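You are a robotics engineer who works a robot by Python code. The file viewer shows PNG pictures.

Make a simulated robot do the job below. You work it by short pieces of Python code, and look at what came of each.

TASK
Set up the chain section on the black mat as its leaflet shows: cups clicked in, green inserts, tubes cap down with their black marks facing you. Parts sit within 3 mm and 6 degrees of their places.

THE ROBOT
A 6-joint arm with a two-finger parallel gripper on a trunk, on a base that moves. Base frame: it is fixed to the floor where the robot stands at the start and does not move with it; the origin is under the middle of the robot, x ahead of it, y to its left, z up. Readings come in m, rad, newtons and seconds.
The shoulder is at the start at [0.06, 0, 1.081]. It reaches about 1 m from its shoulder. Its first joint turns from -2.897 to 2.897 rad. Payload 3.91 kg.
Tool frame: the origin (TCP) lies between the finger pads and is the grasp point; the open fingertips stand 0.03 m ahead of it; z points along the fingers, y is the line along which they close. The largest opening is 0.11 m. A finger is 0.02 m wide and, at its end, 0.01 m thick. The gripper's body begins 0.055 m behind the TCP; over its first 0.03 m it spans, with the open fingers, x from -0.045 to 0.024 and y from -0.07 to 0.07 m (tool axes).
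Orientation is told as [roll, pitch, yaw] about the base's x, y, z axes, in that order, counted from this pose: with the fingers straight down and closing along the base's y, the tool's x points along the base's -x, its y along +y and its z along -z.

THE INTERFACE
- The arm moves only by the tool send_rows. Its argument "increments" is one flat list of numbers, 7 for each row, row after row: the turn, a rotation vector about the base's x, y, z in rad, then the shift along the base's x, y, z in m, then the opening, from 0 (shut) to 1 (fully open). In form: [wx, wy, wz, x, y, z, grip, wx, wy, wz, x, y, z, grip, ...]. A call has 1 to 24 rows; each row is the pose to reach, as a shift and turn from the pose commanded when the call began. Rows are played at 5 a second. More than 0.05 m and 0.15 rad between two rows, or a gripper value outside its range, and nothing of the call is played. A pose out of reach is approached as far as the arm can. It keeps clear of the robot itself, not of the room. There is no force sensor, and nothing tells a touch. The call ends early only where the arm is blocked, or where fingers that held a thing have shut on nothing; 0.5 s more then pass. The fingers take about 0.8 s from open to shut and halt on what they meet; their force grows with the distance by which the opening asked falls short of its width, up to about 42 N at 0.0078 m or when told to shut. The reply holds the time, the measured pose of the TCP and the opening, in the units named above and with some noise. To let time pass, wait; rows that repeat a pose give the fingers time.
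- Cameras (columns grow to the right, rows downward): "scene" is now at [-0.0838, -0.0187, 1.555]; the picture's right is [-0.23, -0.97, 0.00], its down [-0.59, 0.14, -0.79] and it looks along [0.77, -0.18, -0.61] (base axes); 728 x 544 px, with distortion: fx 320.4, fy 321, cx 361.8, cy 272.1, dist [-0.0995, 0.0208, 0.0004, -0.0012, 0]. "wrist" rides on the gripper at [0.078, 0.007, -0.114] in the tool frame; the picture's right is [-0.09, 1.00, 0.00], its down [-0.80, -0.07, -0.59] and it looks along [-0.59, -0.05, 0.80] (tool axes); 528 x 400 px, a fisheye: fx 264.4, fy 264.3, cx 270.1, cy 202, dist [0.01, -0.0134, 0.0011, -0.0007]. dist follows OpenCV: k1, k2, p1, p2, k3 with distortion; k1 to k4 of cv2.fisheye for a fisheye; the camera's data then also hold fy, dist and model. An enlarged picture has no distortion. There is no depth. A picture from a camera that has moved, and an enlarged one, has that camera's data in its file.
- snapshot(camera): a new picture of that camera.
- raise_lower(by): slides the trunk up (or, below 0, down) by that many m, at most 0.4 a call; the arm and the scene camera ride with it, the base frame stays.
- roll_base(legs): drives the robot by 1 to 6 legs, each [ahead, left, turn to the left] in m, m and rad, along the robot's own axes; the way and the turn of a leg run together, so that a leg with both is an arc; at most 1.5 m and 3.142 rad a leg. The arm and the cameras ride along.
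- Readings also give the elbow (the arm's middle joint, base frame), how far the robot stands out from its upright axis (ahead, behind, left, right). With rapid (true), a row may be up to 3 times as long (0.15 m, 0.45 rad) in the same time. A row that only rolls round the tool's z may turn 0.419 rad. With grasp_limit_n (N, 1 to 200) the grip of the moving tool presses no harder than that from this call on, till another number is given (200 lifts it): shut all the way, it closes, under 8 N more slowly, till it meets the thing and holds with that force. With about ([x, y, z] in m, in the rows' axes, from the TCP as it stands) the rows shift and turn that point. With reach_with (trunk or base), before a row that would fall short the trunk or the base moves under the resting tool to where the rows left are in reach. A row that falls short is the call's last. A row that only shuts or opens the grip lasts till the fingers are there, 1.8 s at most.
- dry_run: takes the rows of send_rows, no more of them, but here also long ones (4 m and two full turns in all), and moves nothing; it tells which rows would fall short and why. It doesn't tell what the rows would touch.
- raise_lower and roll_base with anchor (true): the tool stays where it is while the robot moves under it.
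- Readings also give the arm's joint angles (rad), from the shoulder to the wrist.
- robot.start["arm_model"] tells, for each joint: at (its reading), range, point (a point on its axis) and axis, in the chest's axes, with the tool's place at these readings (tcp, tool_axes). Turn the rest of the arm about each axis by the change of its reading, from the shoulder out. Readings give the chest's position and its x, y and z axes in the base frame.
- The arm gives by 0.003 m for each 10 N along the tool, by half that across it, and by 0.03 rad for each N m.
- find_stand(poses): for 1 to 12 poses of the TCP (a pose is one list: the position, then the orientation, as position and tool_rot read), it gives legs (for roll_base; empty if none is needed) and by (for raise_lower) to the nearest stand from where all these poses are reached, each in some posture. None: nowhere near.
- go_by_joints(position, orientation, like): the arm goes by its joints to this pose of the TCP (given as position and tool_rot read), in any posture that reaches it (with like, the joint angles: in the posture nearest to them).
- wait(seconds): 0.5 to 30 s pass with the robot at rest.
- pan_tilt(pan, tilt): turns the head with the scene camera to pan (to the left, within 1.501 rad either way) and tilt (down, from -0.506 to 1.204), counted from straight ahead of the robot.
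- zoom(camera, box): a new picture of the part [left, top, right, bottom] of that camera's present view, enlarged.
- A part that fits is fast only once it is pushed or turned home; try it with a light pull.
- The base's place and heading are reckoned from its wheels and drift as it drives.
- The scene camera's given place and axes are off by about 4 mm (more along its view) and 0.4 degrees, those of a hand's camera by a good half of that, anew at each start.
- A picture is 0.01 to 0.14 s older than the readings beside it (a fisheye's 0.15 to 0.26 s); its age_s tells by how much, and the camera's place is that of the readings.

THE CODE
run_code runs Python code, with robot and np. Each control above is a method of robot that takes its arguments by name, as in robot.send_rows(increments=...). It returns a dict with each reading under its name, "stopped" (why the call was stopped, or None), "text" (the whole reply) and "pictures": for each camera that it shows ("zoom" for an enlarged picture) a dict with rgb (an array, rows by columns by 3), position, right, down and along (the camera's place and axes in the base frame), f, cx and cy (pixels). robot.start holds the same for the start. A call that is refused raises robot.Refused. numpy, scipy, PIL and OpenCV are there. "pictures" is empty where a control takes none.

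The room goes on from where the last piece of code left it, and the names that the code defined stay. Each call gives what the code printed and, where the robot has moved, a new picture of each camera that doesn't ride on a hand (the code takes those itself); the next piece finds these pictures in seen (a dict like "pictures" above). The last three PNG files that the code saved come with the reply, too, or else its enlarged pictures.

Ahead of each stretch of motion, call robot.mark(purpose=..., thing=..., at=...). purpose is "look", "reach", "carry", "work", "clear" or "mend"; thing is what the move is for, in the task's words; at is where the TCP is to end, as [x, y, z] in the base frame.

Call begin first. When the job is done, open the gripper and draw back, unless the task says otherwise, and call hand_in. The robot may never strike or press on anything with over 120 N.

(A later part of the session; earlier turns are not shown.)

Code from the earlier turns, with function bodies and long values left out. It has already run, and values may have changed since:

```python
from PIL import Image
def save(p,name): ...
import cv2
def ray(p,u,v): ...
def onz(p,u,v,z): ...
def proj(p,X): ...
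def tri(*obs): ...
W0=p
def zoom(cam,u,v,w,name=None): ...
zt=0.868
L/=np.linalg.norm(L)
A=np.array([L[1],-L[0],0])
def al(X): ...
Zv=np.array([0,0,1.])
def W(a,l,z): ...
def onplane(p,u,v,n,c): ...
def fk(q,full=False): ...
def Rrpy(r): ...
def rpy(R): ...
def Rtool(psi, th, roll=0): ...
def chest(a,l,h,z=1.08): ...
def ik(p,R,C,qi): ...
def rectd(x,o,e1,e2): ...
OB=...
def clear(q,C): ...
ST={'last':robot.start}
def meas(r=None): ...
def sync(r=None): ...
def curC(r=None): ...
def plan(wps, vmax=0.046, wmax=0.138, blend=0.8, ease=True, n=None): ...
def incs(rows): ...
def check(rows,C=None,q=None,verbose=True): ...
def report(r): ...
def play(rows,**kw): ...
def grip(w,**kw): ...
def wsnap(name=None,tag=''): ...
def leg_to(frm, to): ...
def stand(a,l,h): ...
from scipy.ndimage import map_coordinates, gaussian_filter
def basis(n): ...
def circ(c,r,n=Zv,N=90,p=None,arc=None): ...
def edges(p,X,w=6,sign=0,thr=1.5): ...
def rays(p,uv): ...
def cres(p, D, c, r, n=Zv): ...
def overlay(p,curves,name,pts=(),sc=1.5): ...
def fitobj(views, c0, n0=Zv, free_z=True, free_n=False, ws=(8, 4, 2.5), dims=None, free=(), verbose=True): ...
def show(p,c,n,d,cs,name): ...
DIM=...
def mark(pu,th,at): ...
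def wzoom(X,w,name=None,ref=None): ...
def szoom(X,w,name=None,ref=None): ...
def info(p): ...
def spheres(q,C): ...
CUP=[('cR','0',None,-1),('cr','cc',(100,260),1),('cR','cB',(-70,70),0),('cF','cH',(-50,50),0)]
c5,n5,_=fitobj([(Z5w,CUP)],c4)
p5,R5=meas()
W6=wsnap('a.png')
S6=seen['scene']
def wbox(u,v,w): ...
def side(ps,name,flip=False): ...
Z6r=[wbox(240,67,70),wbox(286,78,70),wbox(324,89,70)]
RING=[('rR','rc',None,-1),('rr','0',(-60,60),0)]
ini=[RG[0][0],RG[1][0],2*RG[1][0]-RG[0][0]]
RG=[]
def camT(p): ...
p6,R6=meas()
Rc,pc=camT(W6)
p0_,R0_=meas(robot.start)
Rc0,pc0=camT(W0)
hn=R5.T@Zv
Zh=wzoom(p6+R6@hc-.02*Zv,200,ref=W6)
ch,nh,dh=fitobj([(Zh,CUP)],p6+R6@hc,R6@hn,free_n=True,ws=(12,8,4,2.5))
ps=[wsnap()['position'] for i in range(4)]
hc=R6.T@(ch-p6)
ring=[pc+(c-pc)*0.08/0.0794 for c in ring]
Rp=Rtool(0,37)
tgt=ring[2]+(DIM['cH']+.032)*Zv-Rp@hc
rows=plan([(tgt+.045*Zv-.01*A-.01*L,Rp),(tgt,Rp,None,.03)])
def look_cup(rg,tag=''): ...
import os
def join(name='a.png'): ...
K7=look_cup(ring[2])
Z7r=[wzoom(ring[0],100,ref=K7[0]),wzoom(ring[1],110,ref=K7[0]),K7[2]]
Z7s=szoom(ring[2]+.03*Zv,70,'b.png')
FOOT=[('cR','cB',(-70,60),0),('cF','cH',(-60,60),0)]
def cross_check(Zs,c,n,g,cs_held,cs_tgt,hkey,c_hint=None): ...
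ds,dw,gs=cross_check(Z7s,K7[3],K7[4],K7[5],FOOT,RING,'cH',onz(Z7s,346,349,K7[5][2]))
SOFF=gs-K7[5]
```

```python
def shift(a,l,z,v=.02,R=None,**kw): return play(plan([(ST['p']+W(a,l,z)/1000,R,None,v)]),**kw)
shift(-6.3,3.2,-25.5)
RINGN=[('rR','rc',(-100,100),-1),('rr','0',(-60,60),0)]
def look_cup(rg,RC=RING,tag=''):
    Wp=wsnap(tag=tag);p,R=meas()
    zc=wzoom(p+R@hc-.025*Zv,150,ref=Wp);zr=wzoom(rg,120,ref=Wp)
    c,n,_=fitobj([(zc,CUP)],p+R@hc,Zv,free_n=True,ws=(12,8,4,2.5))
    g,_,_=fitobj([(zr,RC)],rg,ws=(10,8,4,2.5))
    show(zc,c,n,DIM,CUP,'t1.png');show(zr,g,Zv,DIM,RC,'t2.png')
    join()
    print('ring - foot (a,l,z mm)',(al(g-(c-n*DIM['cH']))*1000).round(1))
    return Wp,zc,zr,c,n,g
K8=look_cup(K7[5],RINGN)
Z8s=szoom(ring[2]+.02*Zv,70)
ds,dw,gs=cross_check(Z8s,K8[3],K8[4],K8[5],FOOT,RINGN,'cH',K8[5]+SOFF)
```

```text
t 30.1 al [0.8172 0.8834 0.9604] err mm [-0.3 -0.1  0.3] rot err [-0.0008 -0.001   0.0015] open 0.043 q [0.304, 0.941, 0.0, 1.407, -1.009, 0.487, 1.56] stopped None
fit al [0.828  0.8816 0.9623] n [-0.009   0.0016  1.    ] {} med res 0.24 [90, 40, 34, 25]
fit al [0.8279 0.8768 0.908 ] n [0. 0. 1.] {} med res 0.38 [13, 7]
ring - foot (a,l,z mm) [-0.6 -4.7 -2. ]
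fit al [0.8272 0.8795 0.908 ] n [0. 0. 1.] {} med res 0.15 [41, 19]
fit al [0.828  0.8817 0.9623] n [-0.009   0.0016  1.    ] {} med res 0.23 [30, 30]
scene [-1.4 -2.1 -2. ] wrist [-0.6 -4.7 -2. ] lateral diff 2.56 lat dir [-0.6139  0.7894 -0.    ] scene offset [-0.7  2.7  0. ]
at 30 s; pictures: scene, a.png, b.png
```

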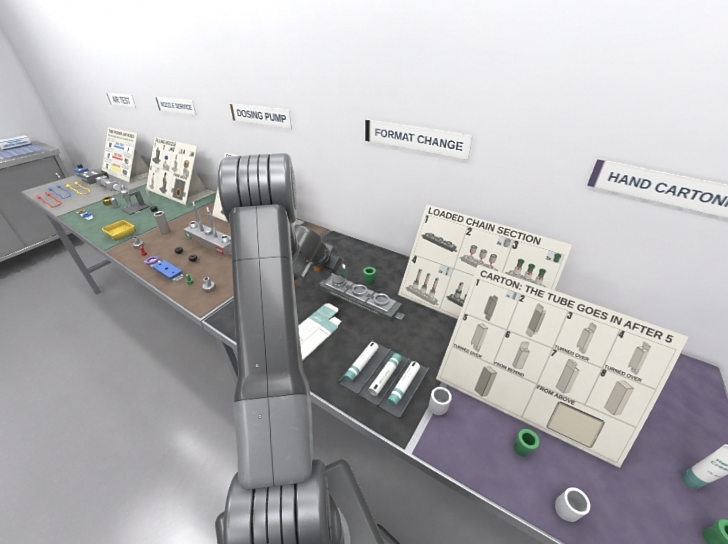

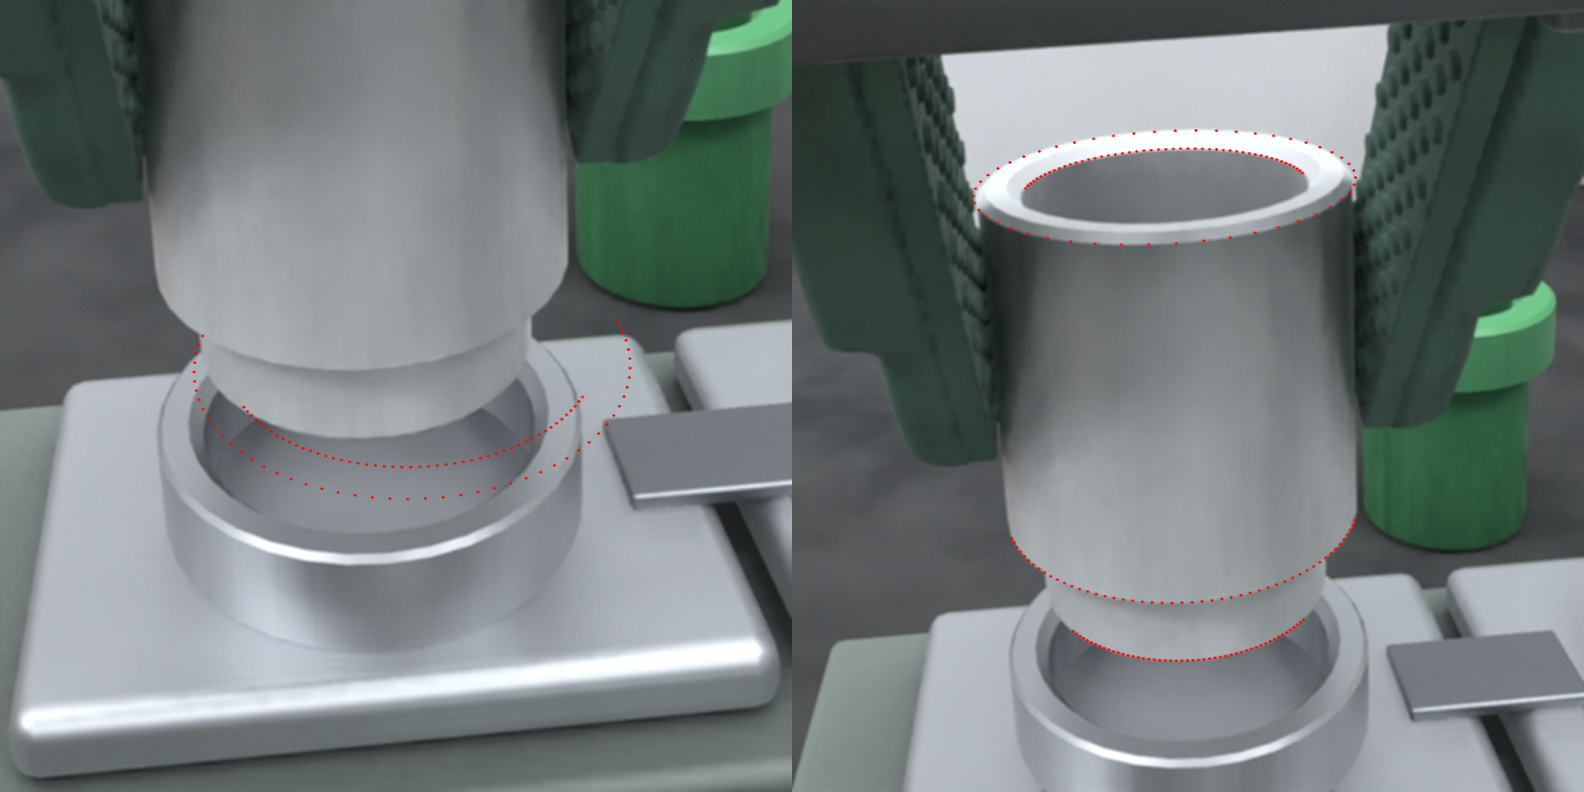

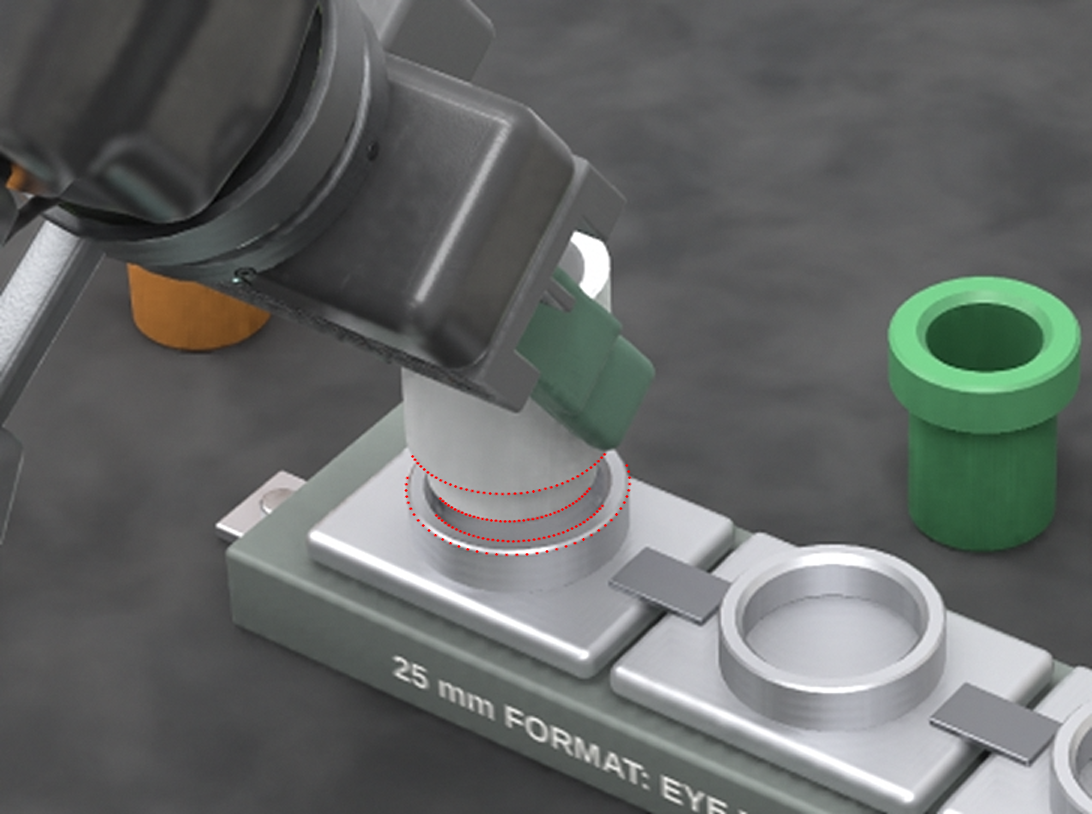

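```python
def coarse(p,cs,c,n=Zv,rng=.008,dr=(0,),dims=None):
    d=dims or DIM;g=gaussian_filter(p['rgb'].astype(float),(1.5,1.5,0));gy,gx=np.gradient(g,axis=(0,1))
    o=p['position'];best=(-1e9,None);H,Wd=g.shape[:2]
    for e in dr:
        c1=c+(c-o)/np.linalg.norm(c-o)*e;U=[];Nn=[];SG=[]
        for rk,zk,arc,sg in cs:
            uv=proj(p,circ(c1-n*d[zk],d[rk],n,p=p,arc=arc,N=60 if arc is None else max(10,int(abs(arc[1]-arc[0])/6))));T=np.gradient(uv,axis=0);N_=np.c_[T[:,1],-T[:,0]];N_/=np.linalg.norm(N_,axis=1)[:,None]
            if np.sum(N_*(uv-uv.mean(0)))<0:N_=-N_
            U.append(uv);Nn.append(N_);SG+= [sg]*len(uv)
        U=np.vstack(U);Nn=np.vstack(Nn);SG=np.array(SG);dep=(c1-o)@p['along'];m=rng/dep*p['f']
        s=np.arange(-m,m+1,1.5);DX,DY=[x.ravel() for x in np.meshgrid(s,s)]
        x=np.clip(np.round(U[None,:,0]+DX[:,None]).astype(int),0,Wd-1);y=np.clip(np.round(U[None,:,1]+DY[:,None]).astype(int),0,H-1)
        G=gx[y,x]*Nn[None,:,0,None]+gy[y,x]*Nn[None,:,1,None]
        sc=np.where(SG==0,np.linalg.norm(G,axis=2)/1.73,G.mean(2)*SG);sc=np.sqrt(np.clip(sc,0,12)).sum(1);i=sc.argmax()
        if sc[i]>best[0]: best=(sc[i],c1+(DX[i]*p['right']+DY[i]*p['down'])*dep/p['f'])
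    return best[1]
def find(p,cs,c,n=Zv,rng=.008,z=None,**kw):
    c1=coarse(p,cs,c,n,rng,dr=(0,) if z is not None else (-.006,-.003,0,.003,.006))
    if z is not None: o=p['position'];c1=o+(c1-o)*(z-o[2])/(c1[2]-o[2])
    return fitobj([(p,cs)],c1,n,free_z=z is None,ws=(5,3,2.5),**kw)
g,_,_=find(K8[2],RINGN,K7[5]);show(K8[2],g,Zv,DIM,RINGN,'a.png')
ds,dw,gs=cross_check(Z8s,K8[3],K8[4],g,FOOT,RINGN,'cH',onz(Z8s,518/1.5,487/1.5,g[2]))
print(info(K7[0]),info(K8[0]),info(Z7s),info(Z8s))
```

```text
fit al [0.8318 0.8815 0.8976] n [0. 0. 1.] {} med res 0.31 [50, 29]
fit al [0.8371 0.8873 0.8976] n [0. 0. 1.] {} med res 0.19 [49, 18]
fit al [0.833  0.8898 0.9623] n [-0.009   0.0016  1.    ] {} med res 0.7 [7, 25]
scene [  3.6  -2.4 -12.4] wrist [  3.4   0.  -12.4] lateral diff -2.09 lat dir [-0.6151  0.7884 -0.    ] scene offset [5.2 5.7 0. ]
{'position': array([1.0968, 0.2545, 1.0294]), 'right': array([0.6795, 0.7318, 0.0542]), 'down': array([ 0.1751, -0.2335,  0.9565]), 'along': array([ 0.7125, -0.6403, -0.2867]), 'f': 264.4, 'cx': 270.1, 'cy': 202.0, 'fy': 264.3, 'dist': array([ 0.01  , -0.0134,  0.0011, -0.0007]), 'model': 'fisheye', 'age_s': 0.249} {'position': array([1.0932, 0.2635, 1.0041]), 'right': array([0.6793, 0.7319, 0.0538]), 'down': array([ 0.1743, -0.2321,  0.957 ]), 'along': array([ 0.7129, -0.6406, -0.2852]), 'f': 264.4, 'cx': 270.1, 'cy': 202.0, 'fy': 264.3, 'dist': array([ 0.01  , -0.0134,  0.0011, -0.0007]), 'model': 'fisheye', 'age_s': 0.25} {'position': array([0.3859, 0.1776, 1.5553]), 'right': array([-0.1039, -0.9946,  0.    ]), 'down': array([-0.6025,  0.063 , -0.7956]), 'along': array([ 0.7913, -0.0827, -0.6058]), 'f': 3322.1, 'cx': 580.2, 'cy': 262.3, 'age_s': 0.016} {'position': array([0.3861, 0.1776, 1.5553]), 'right': array([-0.1039, -0.9946,  0.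    ]), 'down': array([-0.6026,  0.063 , -0.7956]), 'along': array([ 0.7913, -0.0827, -0.6059]), 'f': 3274.2, 'cx': 577.1, 'cy': 236.6, 'age_s': 0.017}
at 30 s; pictures: a.png, b.png
```

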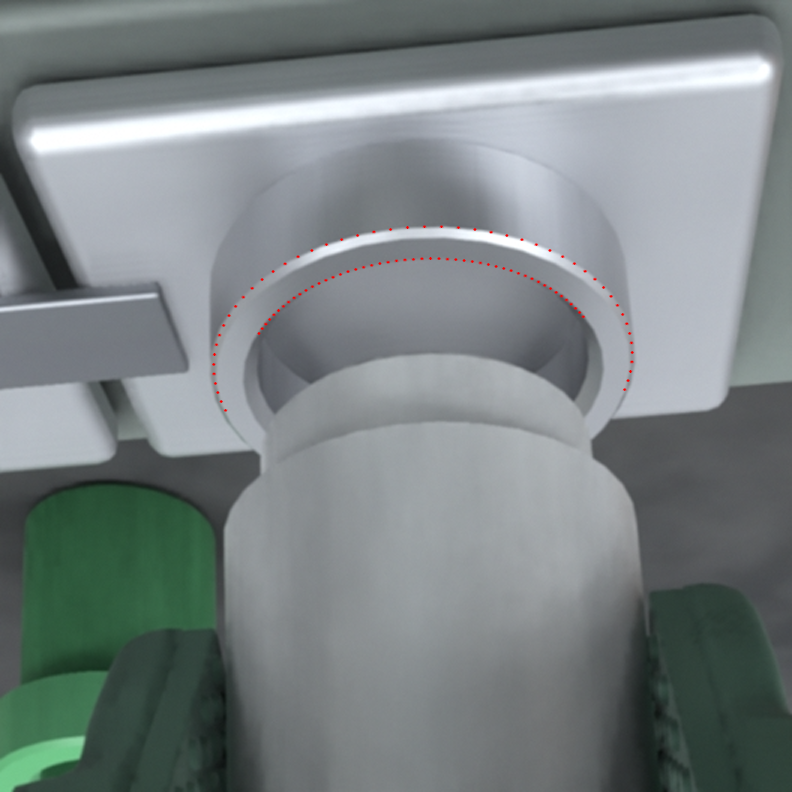

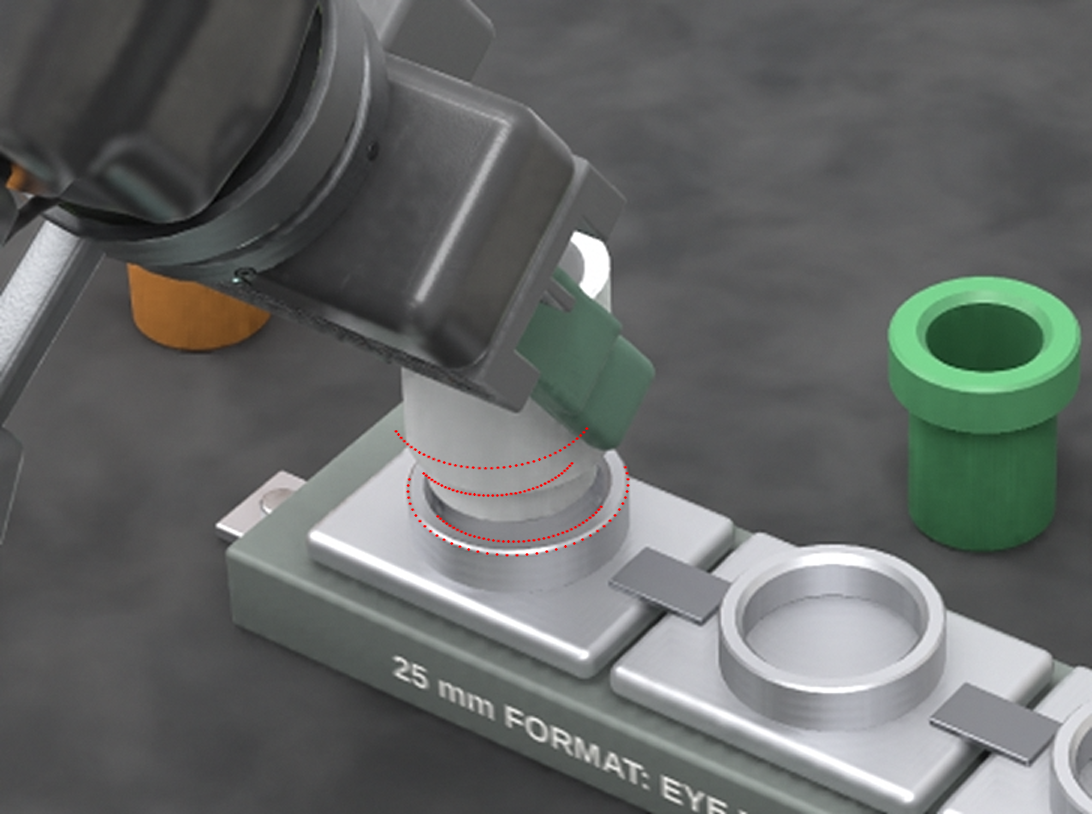

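```python
def settle():
    r=robot.wait(seconds=0.5);ST['last']=r;report(r);return r
def look_cup(rg,RC=RING,tag=''):
    Wp=wsnap(tag=tag);p,R=meas()
    zc=wzoom(p+R@hc-.025*Zv,150,ref=Wp);zr=wzoom(rg,120,ref=Wp)
    c,n,_=find(zc,CUP,p+R@hc,Zv,.004,free_n=True)
    g,_,_=find(zr,RC,rg)
    show(zc,c,n,DIM,CUP,'t1.png');show(zr,g,Zv,DIM,RC,'t2.png')
    join()
    print('ring - foot (a,l,z mm)',(al(g-(c-n*DIM['cH']))*1000).round(1))
    return Wp,zc,zr,c,n,g
def cross_check(Zs,c,n,g,cs_held,cs_tgt,hkey,name='b.png'):
    gs,_,_=find(Zs,cs_tgt,g,z=g[2])
    cs,_,_=find(Zs,cs_held,c+gs-g,n,.004,z=c[2])
    overlay(Zs,[circ(cs-n*DIM[zk],DIM[rk],n,p=Zs,arc=arc,N=40) for rk,zk,arc,sg in cs_held]+[circ(gs-Zv*DIM[zk],DIM[rk],Zv,p=Zs,arc=arc,N=40) for rk,zk,arc,sg in cs_tgt],name)
    ds=gs-(cs-n*DIM[hkey]);dw=g-(c-n*DIM[hkey]);v=g-Zs['position'];v/=np.linalg.norm(v);lat=np.cross(Zv,v);lat/=np.linalg.norm(lat)
    print('scene',(al(ds)*1000).round(1),'wrist',(al(dw)*1000).round(1),'lateral diff',round((ds-dw)@lat*1000,2),'lat dir',al(lat),'scene offset',(al(gs-g)*1000).round(1))
    return ds,dw,gs
settle()
K8=look_cup(K7[5],RINGN);Z8s=szoom(ring[2]+.02*Zv,70)
ds,dw,gs=cross_check(Z8s,K8[3],K8[4],K8[5],FOOT,RINGN,'cH')
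Z8r=[wzoom(ring[0],100,ref=K8[0]),wzoom(ring[1],120,ref=K8[0])]
for p,c in zip(Z8r,ring): find(p,RING,c+K8[5]-ring[2])
```

```text
t 30.6 al [0.8171 0.8834 0.9606] err mm [-0.4 -0.   0.5] rot err [ 0.0005 -0.0007 -0.0009] open 0.043 q [0.304, 0.941, 0.0, 1.407, -1.007, 0.487, 1.56] stopped None
fit al [0.828  0.8817 0.9624] n [-0.0087  0.001   1.    ] {} med res 0.23 [90, 40, 33, 25]
fit al [0.8333 0.8814 0.9026] n [0. 0. 1.] {} med res 0.29 [50, 25]
ring - foot (a,l,z mm) [ 4.8 -0.3 -7.5]
fit al [0.8323 0.8836 0.9026] n [0. 0. 1.] {} med res 0.23 [45, 20]
fit al [0.8281 0.8818 0.9624] n [-0.0087  0.001   1.    ] {} med res 0.21 [32, 30]
scene [ 3.8  1.9 -7.5] wrist [ 4.8 -0.3 -7.5] lateral diff 2.34 lat dir [-0.6141  0.7892 -0.    ] scene offset [-1.   2.2  0. ]
fit al [0.8292 0.7223 0.9053] n [0. 0. 1.] {} med res 0.2 [81, 30]
fit al [0.8305 0.8015 0.9046] n [0. 0. 1.] {} med res 0.35 [89, 30]
at 31 s; pictures: scene, a.png, b.png
```

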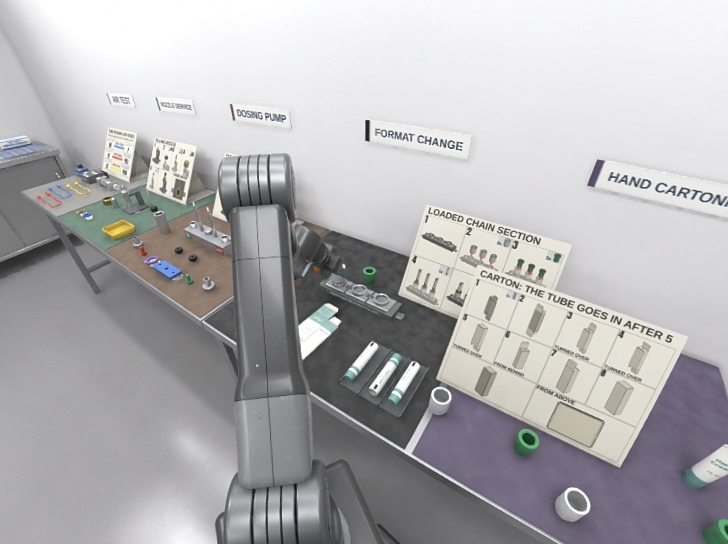

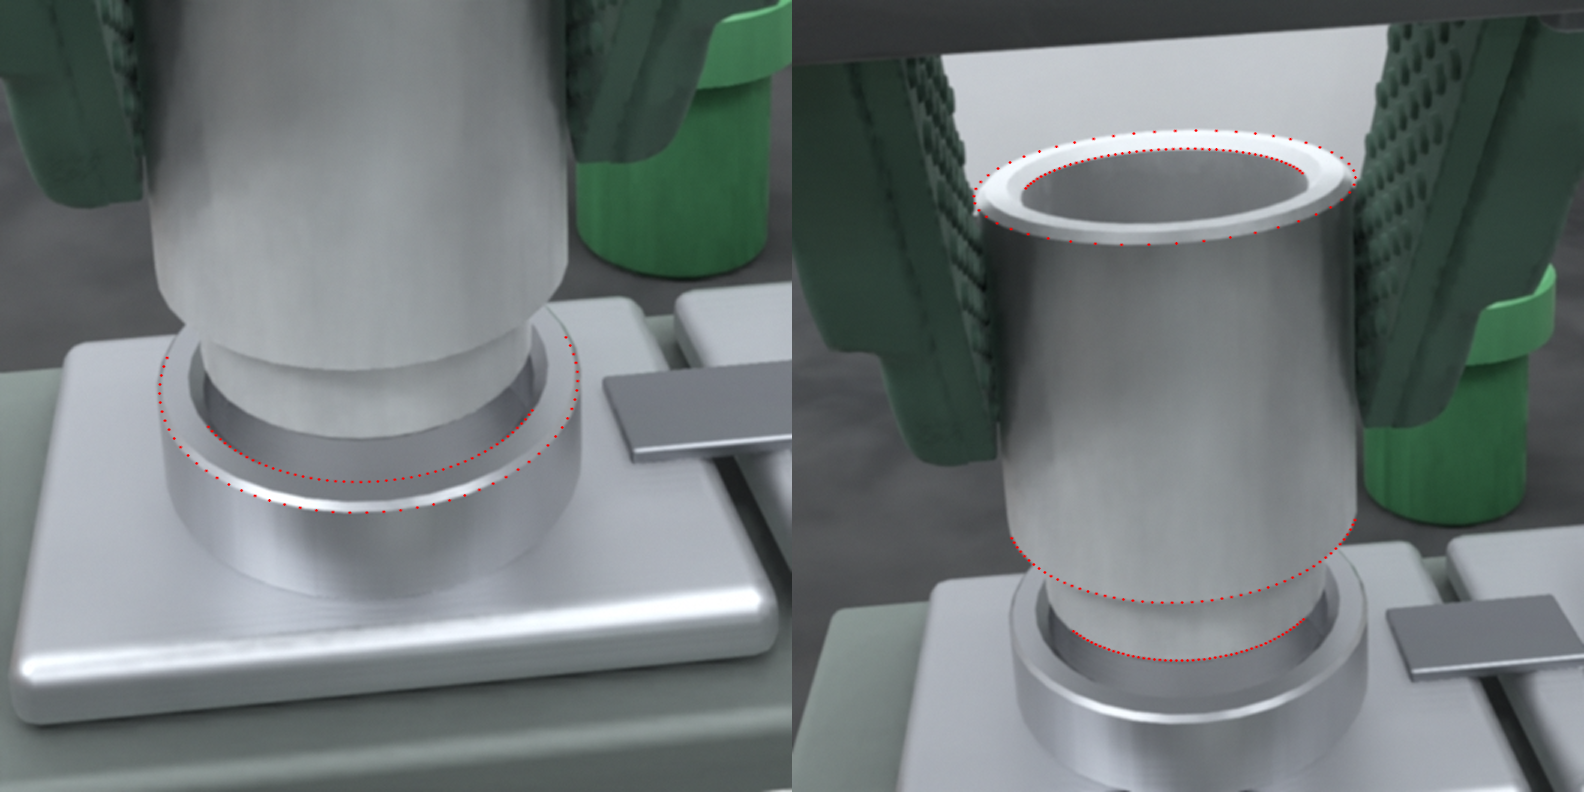

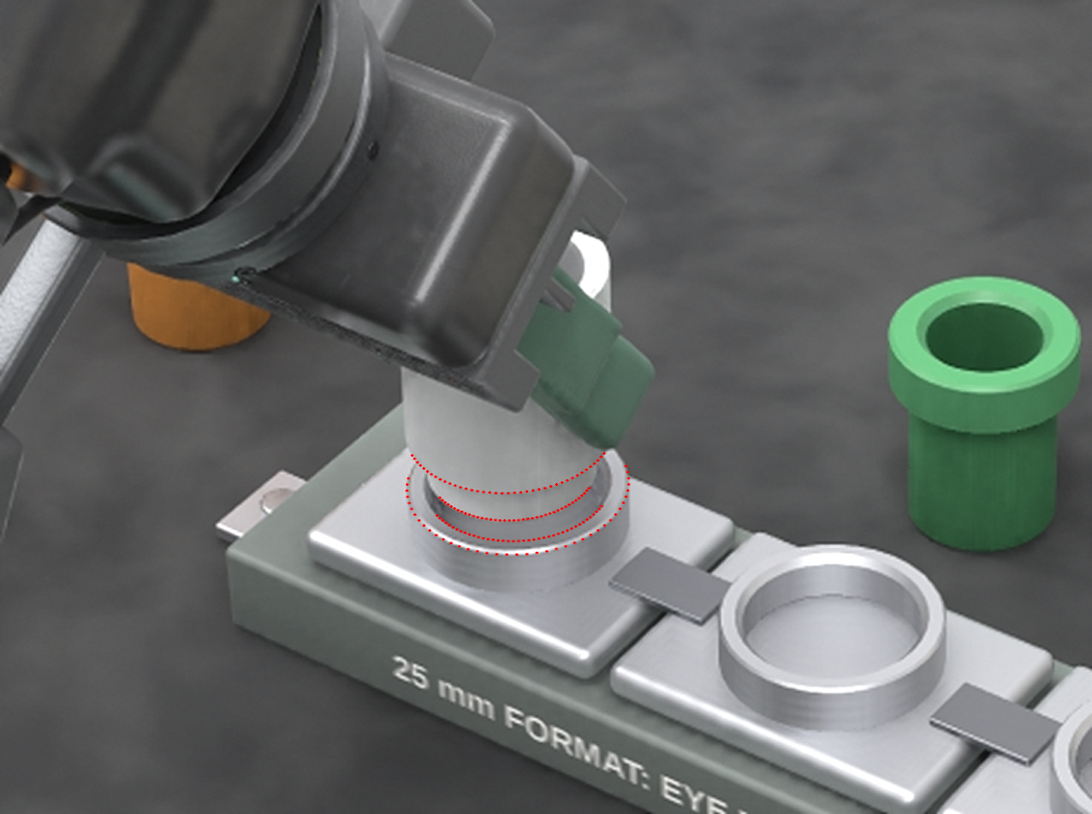

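```python
P8=ST['p'].copy();M8=meas()[0]
play(plan([(P8+W(1.3,-.3,-3)/1000,None,None,.006),(P8+W(1.3,-.3,-16)/1000,None,None,.007)],blend=.2))
print('moved',al(meas()[0]-M8)*1000)
szoom(ring[2]+.02*Zv,70,'b.png');
```

```text
t 31.7 al [0.8181 0.8824 0.9455] err mm [-0.7 -0.7  1.4] rot err [-0.0026 -0.002   0.0009] open 0.043 q [0.309, 0.967, 0.0, 1.414, -1.07, 0.469, 1.623] stopped None
moved [  1.0334  -0.9654 -15.1   ]
at 32 s; pictures: scene, b.png
```

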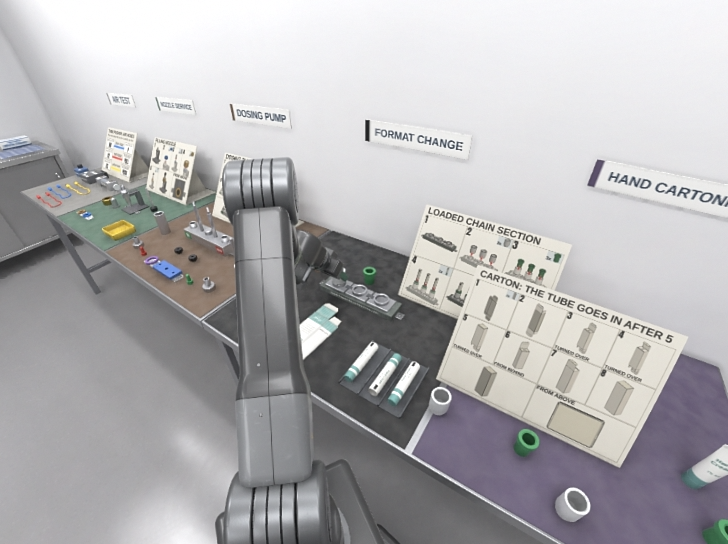

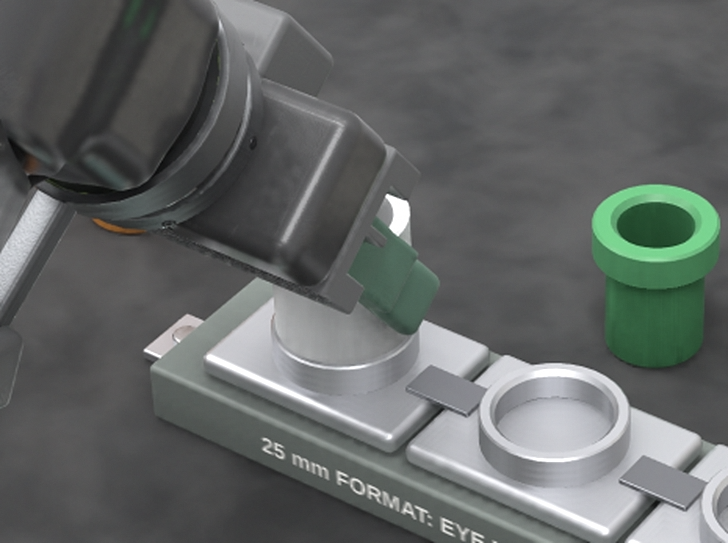

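```python
mark('work','cup: press it into the left ring till it clicks',ST['p']-.002*Zv)
shift(2.2,0,-8,v=.004);settle();print('moved',al(meas()[0]-M8)*1000)
RINGF=[('rR','rc',(-85,85),-1)]
K9=look_cup(K8[5],RINGF)
```

```text
t 32.5 al [0.8181 0.8824 0.9454] err mm [-2.9 -0.7  9.3] rot err [-0.0026 -0.002   0.0009] open 0.043 q [0.309, 0.974, 0.0, 1.405, -1.063, 0.469, 1.616] stopped None
t 33.0 al [0.8181 0.8824 0.9454] err mm [-2.9 -0.7  9.3] rot err [-0.0026 -0.002   0.0009] open 0.043 q [0.309, 0.972, 0.0, 1.405, -1.063, 0.471, 1.616] stopped None
moved [  1.0334  -0.9654 -15.2   ]
fit al [0.8262 0.8801 0.949 ] n [-0.0047  0.0015  1.    ] {} med res 0.33 [87, 40, 35, 8]
fit al [0.8318 0.8798 0.9041] n [0. 0. 1.] {} med res 0.15 [39]
ring - foot (a,l,z mm) [ 5.3 -0.3  7.4]
at 33 s; pictures: scene, a.png
```

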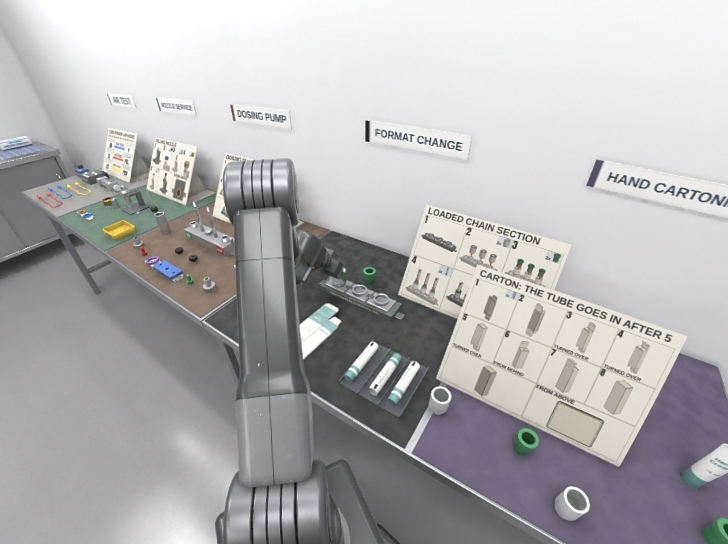

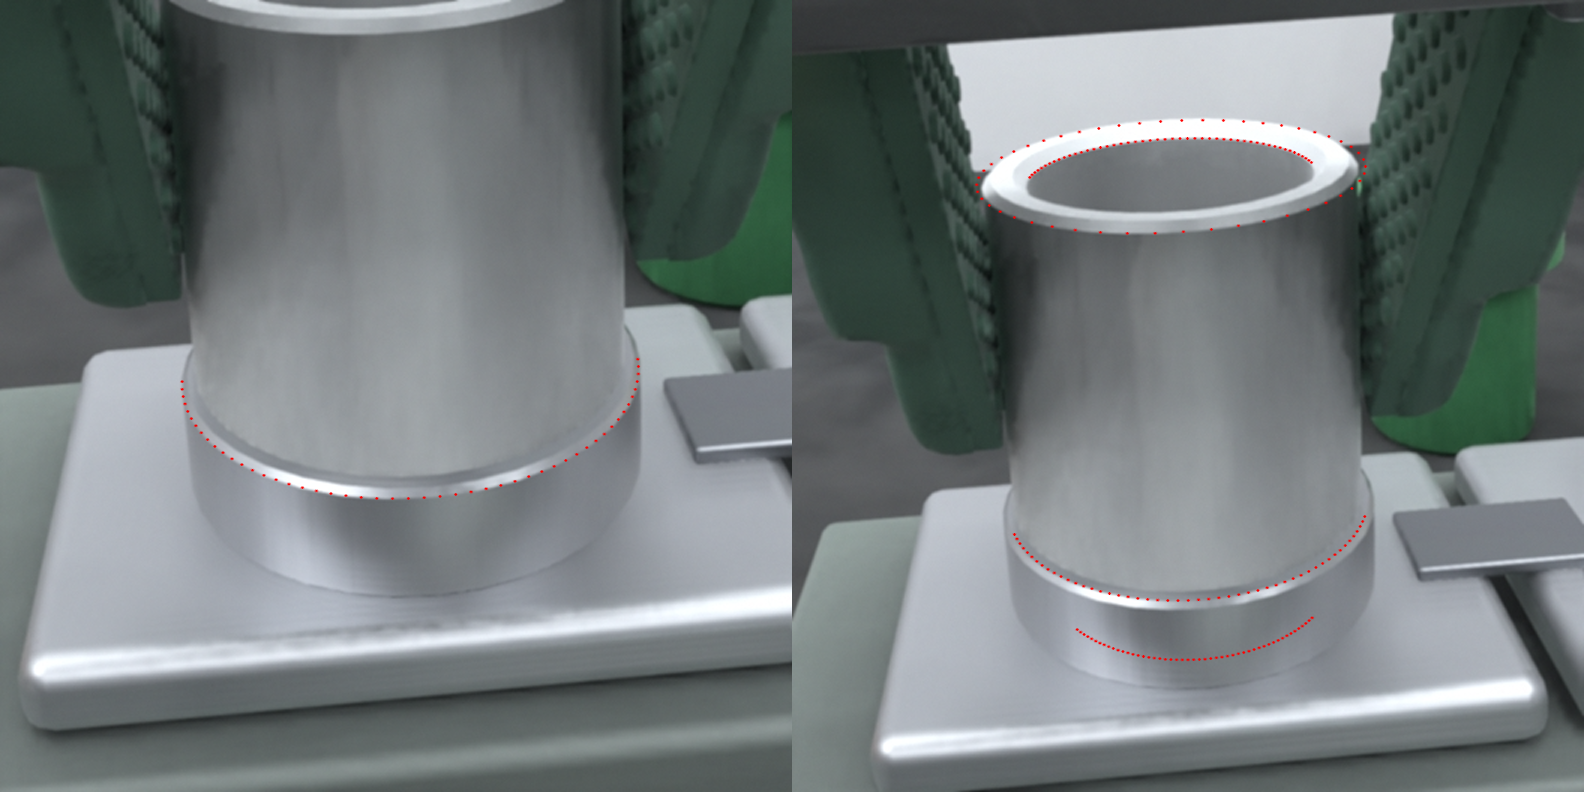

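```python
M9=meas()[0]
mark('work','cup: light pull to check that it is clicked in',M9)
shift(-3.1,-.4,11.3,v=.008);print('rose',al(meas()[0]-M9)*1000)
szoom(ring[2]+.02*Zv,70,'b.png');
```

```text
t 33.8 al [0.8181 0.8824 0.9455] err mm [ 0.2 -0.3 -1.9] rot err [-0.0026 -0.0007 -0.0007] open 0.043 q [0.309, 0.965, 0.0, 1.414, -1.066, 0.469, 1.62] stopped None
rose [0.  0.  0.1]
at 34 s; pictures: scene, b.png
```

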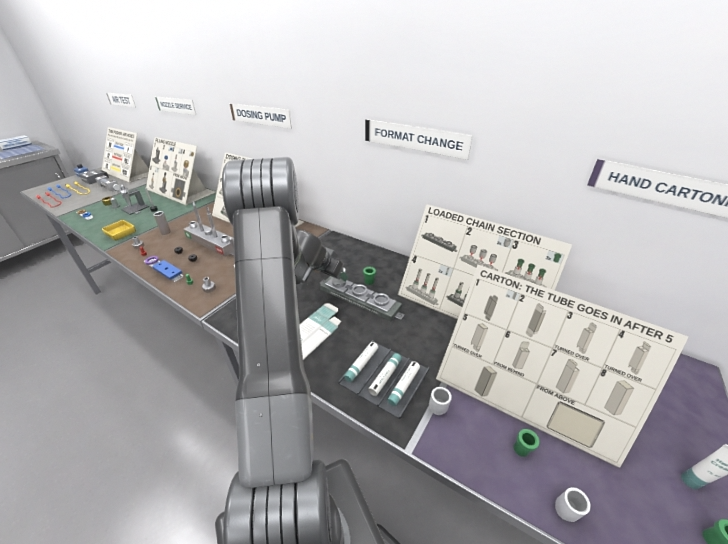

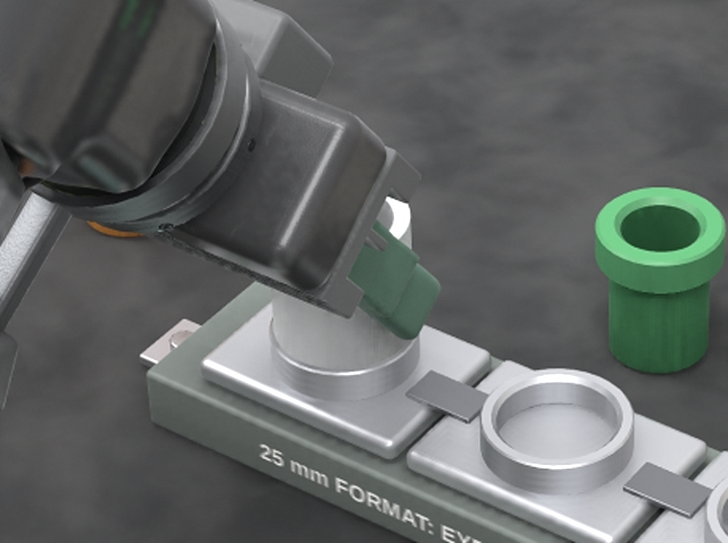

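```python
play([(ST['p']+W(-.3,0,1.3)/1000,ST['R'],0)]);print('rose',al(meas()[0]-M9)*1000)
ring=[W(.8292,.7223,.9048),W(.8303,.8018,.9048),W(.8312,.8815,.9048)]
Zc=zoom('scene',441,402,100)
cup2,_,_=find(Zc,CUP,onz(S6,441,394,.9187),z=.9187);show(Zc,cup2,Zv,DIM,CUP,'a.png')
Zc1=zoom('scene',572,500,100)
cup1,_,_=find(Zc1,CUP,onz(S6,575,498,.9187),z=.9187)
Zt=zoom('scene',385,376,110,'b.png')
print(al(onz(S6,436,379,zt)),al(onz(S6,620,466,zt)),al(onplane(S6,476,265,L,.474)))
```

```text
t 34.4 al [0.8174 0.8831 0.9518] err mm [-0.3  0.3  3.1] rot err [ 0.0011 -0.0076 -0.0003] open 0.043 q [0.309, 0.956, 0.0, 1.417, -1.061, 0.468, 1.616] stopped None
rose [-0.7827  0.6538  6.4   ]
fit al [0.61   0.4422 0.9187] n [0. 0. 1.] {} med res 0.25 [90, 40, 35, 25]
fit al [0.5383 0.1492 0.9187] n [0. 0. 1.] {} med res 0.2 [90, 40, 35, 25]
[0.6789 0.4754 0.868 ] [0.6806 0.0557 0.868 ] [0.8036 0.474  1.1429]
at 34 s; pictures: scene, a.png, b.png
```

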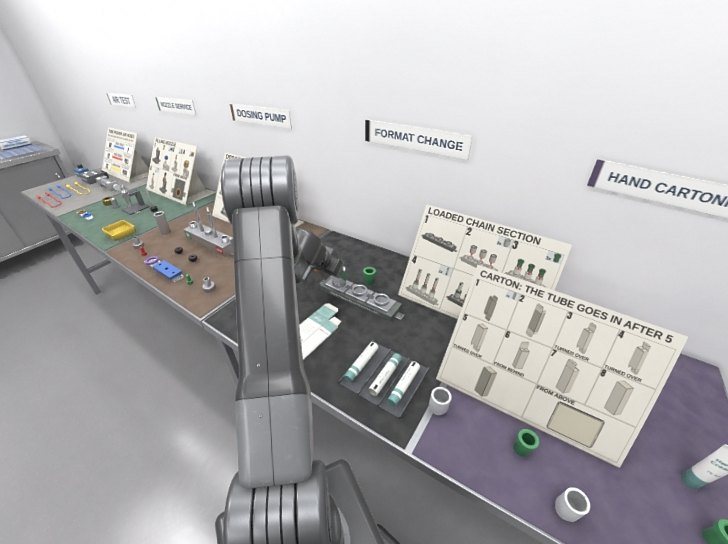

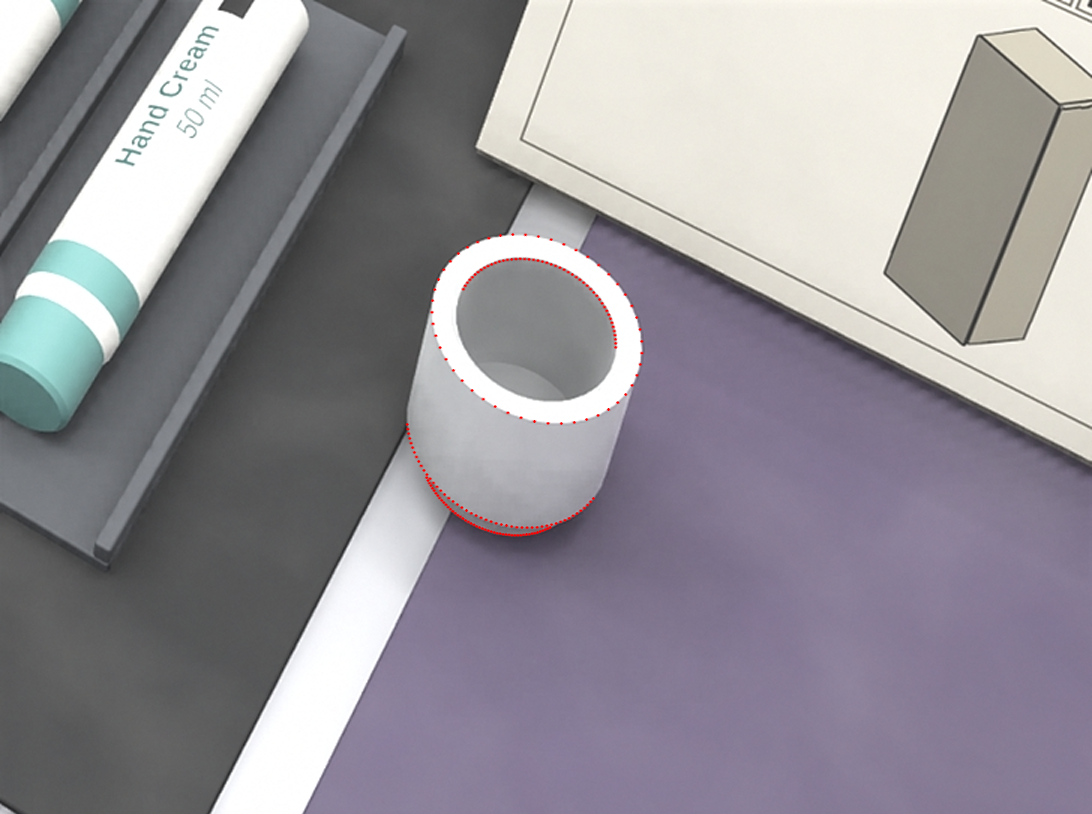

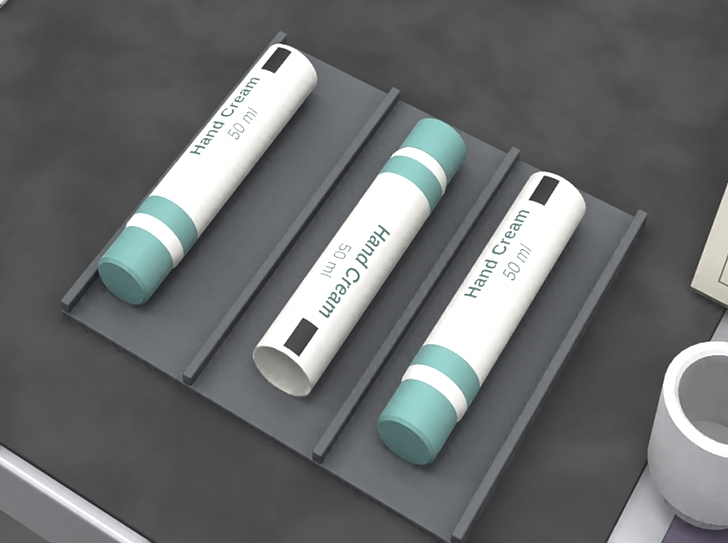

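```python
Pseat=ST['p']+W(.5,-.1,-3.0)/1000
mark('mend','cup: lift it clear of the left ring and press it home again',Pseat)
play(plan([(Pseat+.022*Zv,None,None,.015)]))
szoom(ring[2]+.02*Zv,70,'a.png')
play(plan([(Pseat+.011*Zv,None,None,.01),(Pseat-.001*Zv,None,None,.006)],blend=.2));print('vs seated',al(meas()[0]-M9)*1000)
if meas()[0][2]-M9[2]<.003:
    shift(2.2,0,-7.5,v=.004);print('vs seated',al(meas()[0]-M9)*1000)
szoom(ring[2]+.02*Zv,70,'b.png');
```

```text
t 35.5 al [0.8167 0.8827 0.9676] err mm [-1.4  0.  -0.1] rot err [ 0.0017  0.0009 -0.0019] open 0.043 q [0.302, 0.929, 0.0, 1.405, -0.984, 0.496, 1.534] stopped None
t 36.6 al [0.817  0.8837 0.9459] err mm [-1.1  1.   1.2] rot err [ 0.0005 -0.0032  0.0003] open 0.043 q [0.311, 0.965, 0.0, 1.415, -1.07, 0.464, 1.623] stopped None
vs seated [-1.1436  1.2619  0.5   ]
t 37.6 al [0.8184 0.8833 0.9446] err mm [-1.9  0.6  7.4] rot err [-0.0008 -0.0035  0.0007] open 0.043 q [0.311, 0.972, 0.0, 1.408, -1.068, 0.466, 1.62] stopped None
vs seated [ 0.232   0.8284 -0.8   ]
at 38 s; pictures: scene, a.png, b.png
```

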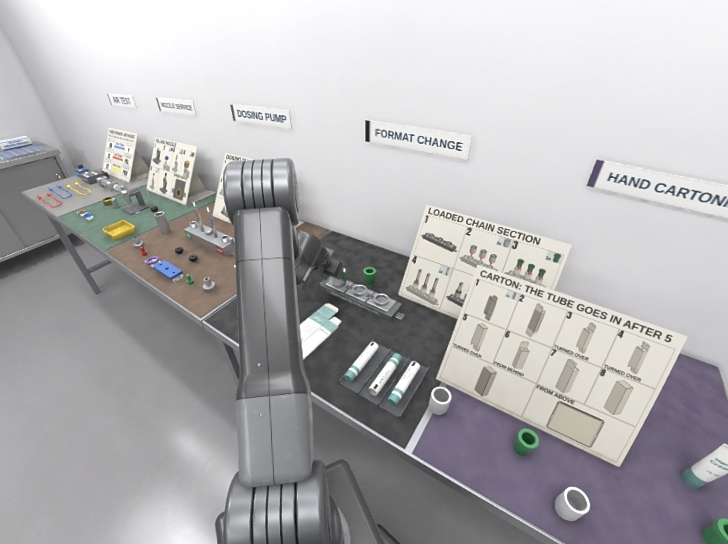

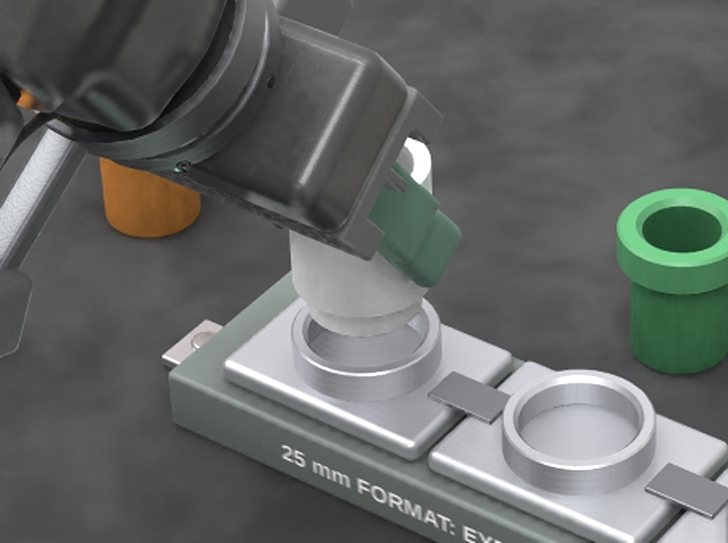

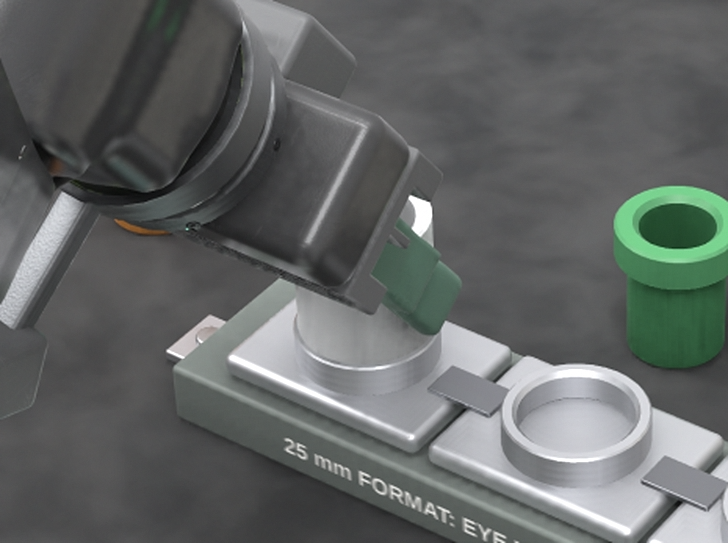

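```python
M10=meas()[0];Za=zoom('scene',338,280,60)
mark('work','cup: light pull to check that it is clicked in',Pseat)
play([(Pseat+W(*d)/1000,ST['R'],0) for d in [(1.2,0,-4.5),(.3,0,-1),(0,0,.6),(-.2,0,1.4)]]);print('rose',al(meas()[0]-M10)*1000)
Zb=zoom('scene',338,280,60)
def relshift(Za,Zb,X1,X2,h=22):
    out=[]
    for X in (X1,X2):
        u,v=proj(Za,X)[0].astype(int)
        a=cv2.GaussianBlur(cv2.cvtColor(Za['rgb'],cv2.COLOR_RGB2GRAY),(0,0),1);b=cv2.GaussianBlur(cv2.cvtColor(Zb['rgb'],cv2.COLOR_RGB2GRAY),(0,0),1)
        p1,st,er=cv2.calcOpticalFlowPyrLK(a,b,np.float32([[[u,v]]]),None,winSize=(2*h+1,2*h+1),maxLevel=1);out.append(p1[0,0]-[u,v])
    k=np.linalg.norm(X1-Za['position'])/Za['f']*1000
    print('px',out,'rel mm in picture',(out[0]-out[1])*k)
relshift(Za,Zb,M10+ST['R']@[0,-.03,.025],ring[2]+W(-.026,-.036,-.012))
side([Za,Zb],'a.png')
```

```text
t 38.6 al [0.8184 0.8833 0.9447] err mm [ 0.5  0.7 -2.4] rot err [-0.0014 -0.003   0.0021] open 0.043 q [0.311, 0.965, 0.0, 1.417, -1.073, 0.464, 1.625] stopped None
rose [0.0779 0.0627 0.1   ]
px [array([-1.761 , -2.4783]), array([-1.4955, -1.2502])] rel mm in picture [-0.0698 -0.3232]
at 39 s; pictures: scene, a.png
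```

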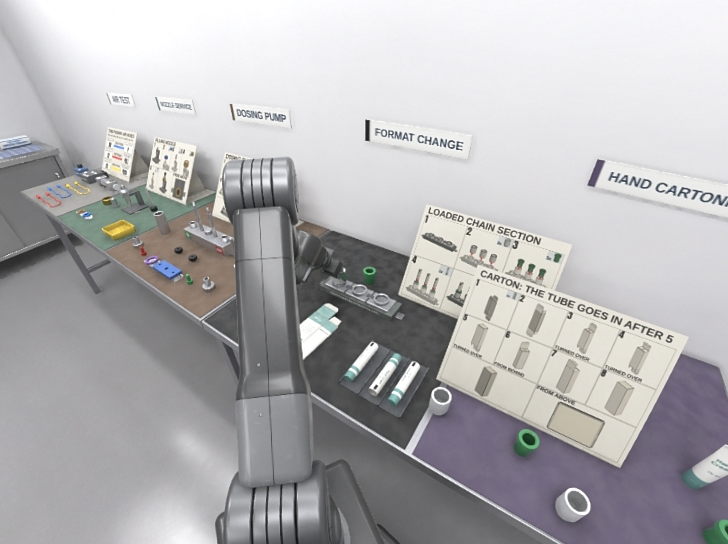

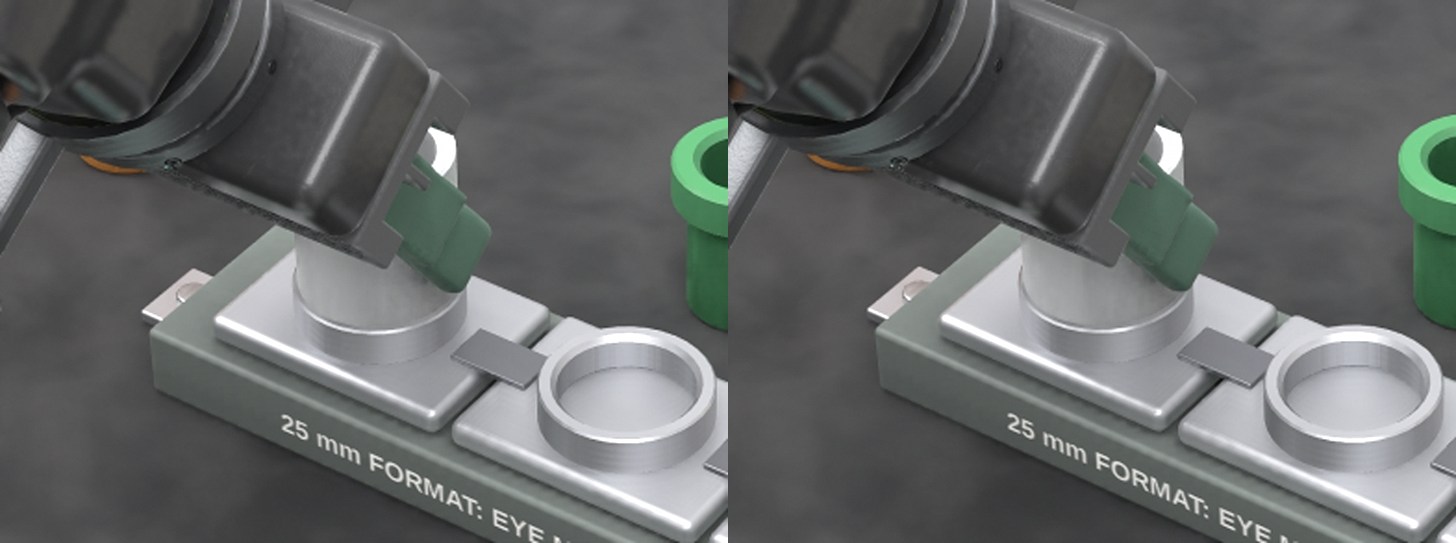

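```python
OB['lf1']=(np.array([.68,.052,zt]),np.array([.145,0,.265]),np.array([0,.425,0]))
OB['lf2']=(np.array([.905,.284,zt]),np.array([.15,0,.265]),np.array([0,.422,0]))
def go(rows,**kw):
    check(rows)
    t=robot.dry_run(increments=incs(rows[:24]))['text']
    if 'every row' not in t: print(t);raise Exception('not in reach')
    return play(rows,**kw)
mark('clear','cup in the left ring',Pseat-.05*Rp[:,2]+.02*Zv)
play([(Pseat,ST['R'],.066/.11)])
Rg=Rtool(-10,0)
pre=cup2+.062*Zv
rows=plan([(Pseat-.05*Rp[:,2]+.02*Zv,None,None,.035),(W(.70,.68,1.03),Rtool(-5,17),.72),(pre+.03*Zv+.01*L,Rg),(pre,Rg,None,.025)],blend=.6)
mark('reach','cup at the near left corner of the purple mat',cup2)
go(rows);settle()
def look_obj(X,cs,w=130,name='a.png',z=None,rng=.012,**kw):
    Wp=wsnap();zc=wzoom(X-.015*Zv,w,ref=Wp);c,n,_=find(zc,cs,X,Zv,rng,z=z,**kw);show(zc,c,n,_,cs,name);return Wp,zc,c
CUPV=[('cR','cc2',None,-1),('cr','cc',(100,260),1),('cR','cB',(-70,70),0)]
K11=look_obj(cup2,CUPV)
```

```text
t 39.4 al [0.8169 0.8812 0.9463] err mm [-1.3 -1.5  0.6] rot err [ 0.0005 -0.0007  0.0021] open 0.0659 q [0.311, 0.962, 0.0, 1.421, -1.07, 0.464, 1.621] stopped None
15 rows {'lf1': (0.098, 'grip'), 'lf2': (0.197, 'grip'), 'wall': (0.32, 'grip'), 'cream': (0.425, 'grip'), 'table': (0.111, 'cam')} q end [1.08 0.51 0.   1.87 0.   0.76 0.12] max dq [0.11 0.07 0.   0.07 0.14 0.04 0.15]
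t 43.3 al [0.607  0.4437 0.9796] err mm [-3.   1.5 -1.1] rot err [-0.0018 -0.0056  0.004 ] open 0.0778 q [1.07, 0.504, 0.0, 1.878, 0.002, 0.752, 0.122] stopped None
t 43.8 al [0.6069 0.4437 0.9797] err mm [-3.1  1.6 -1. ] rot err [-0.0018 -0.0056  0.004 ] open 0.0778 q [1.07, 0.504, 0.0, 1.878, 0.002, 0.752, 0.122] stopped None
fit al [0.6089 0.439  0.9203] n [0. 0. 1.] {} med res 0.3 [88, 40, 35]
at 44 s; pictures: scene, a.png
```

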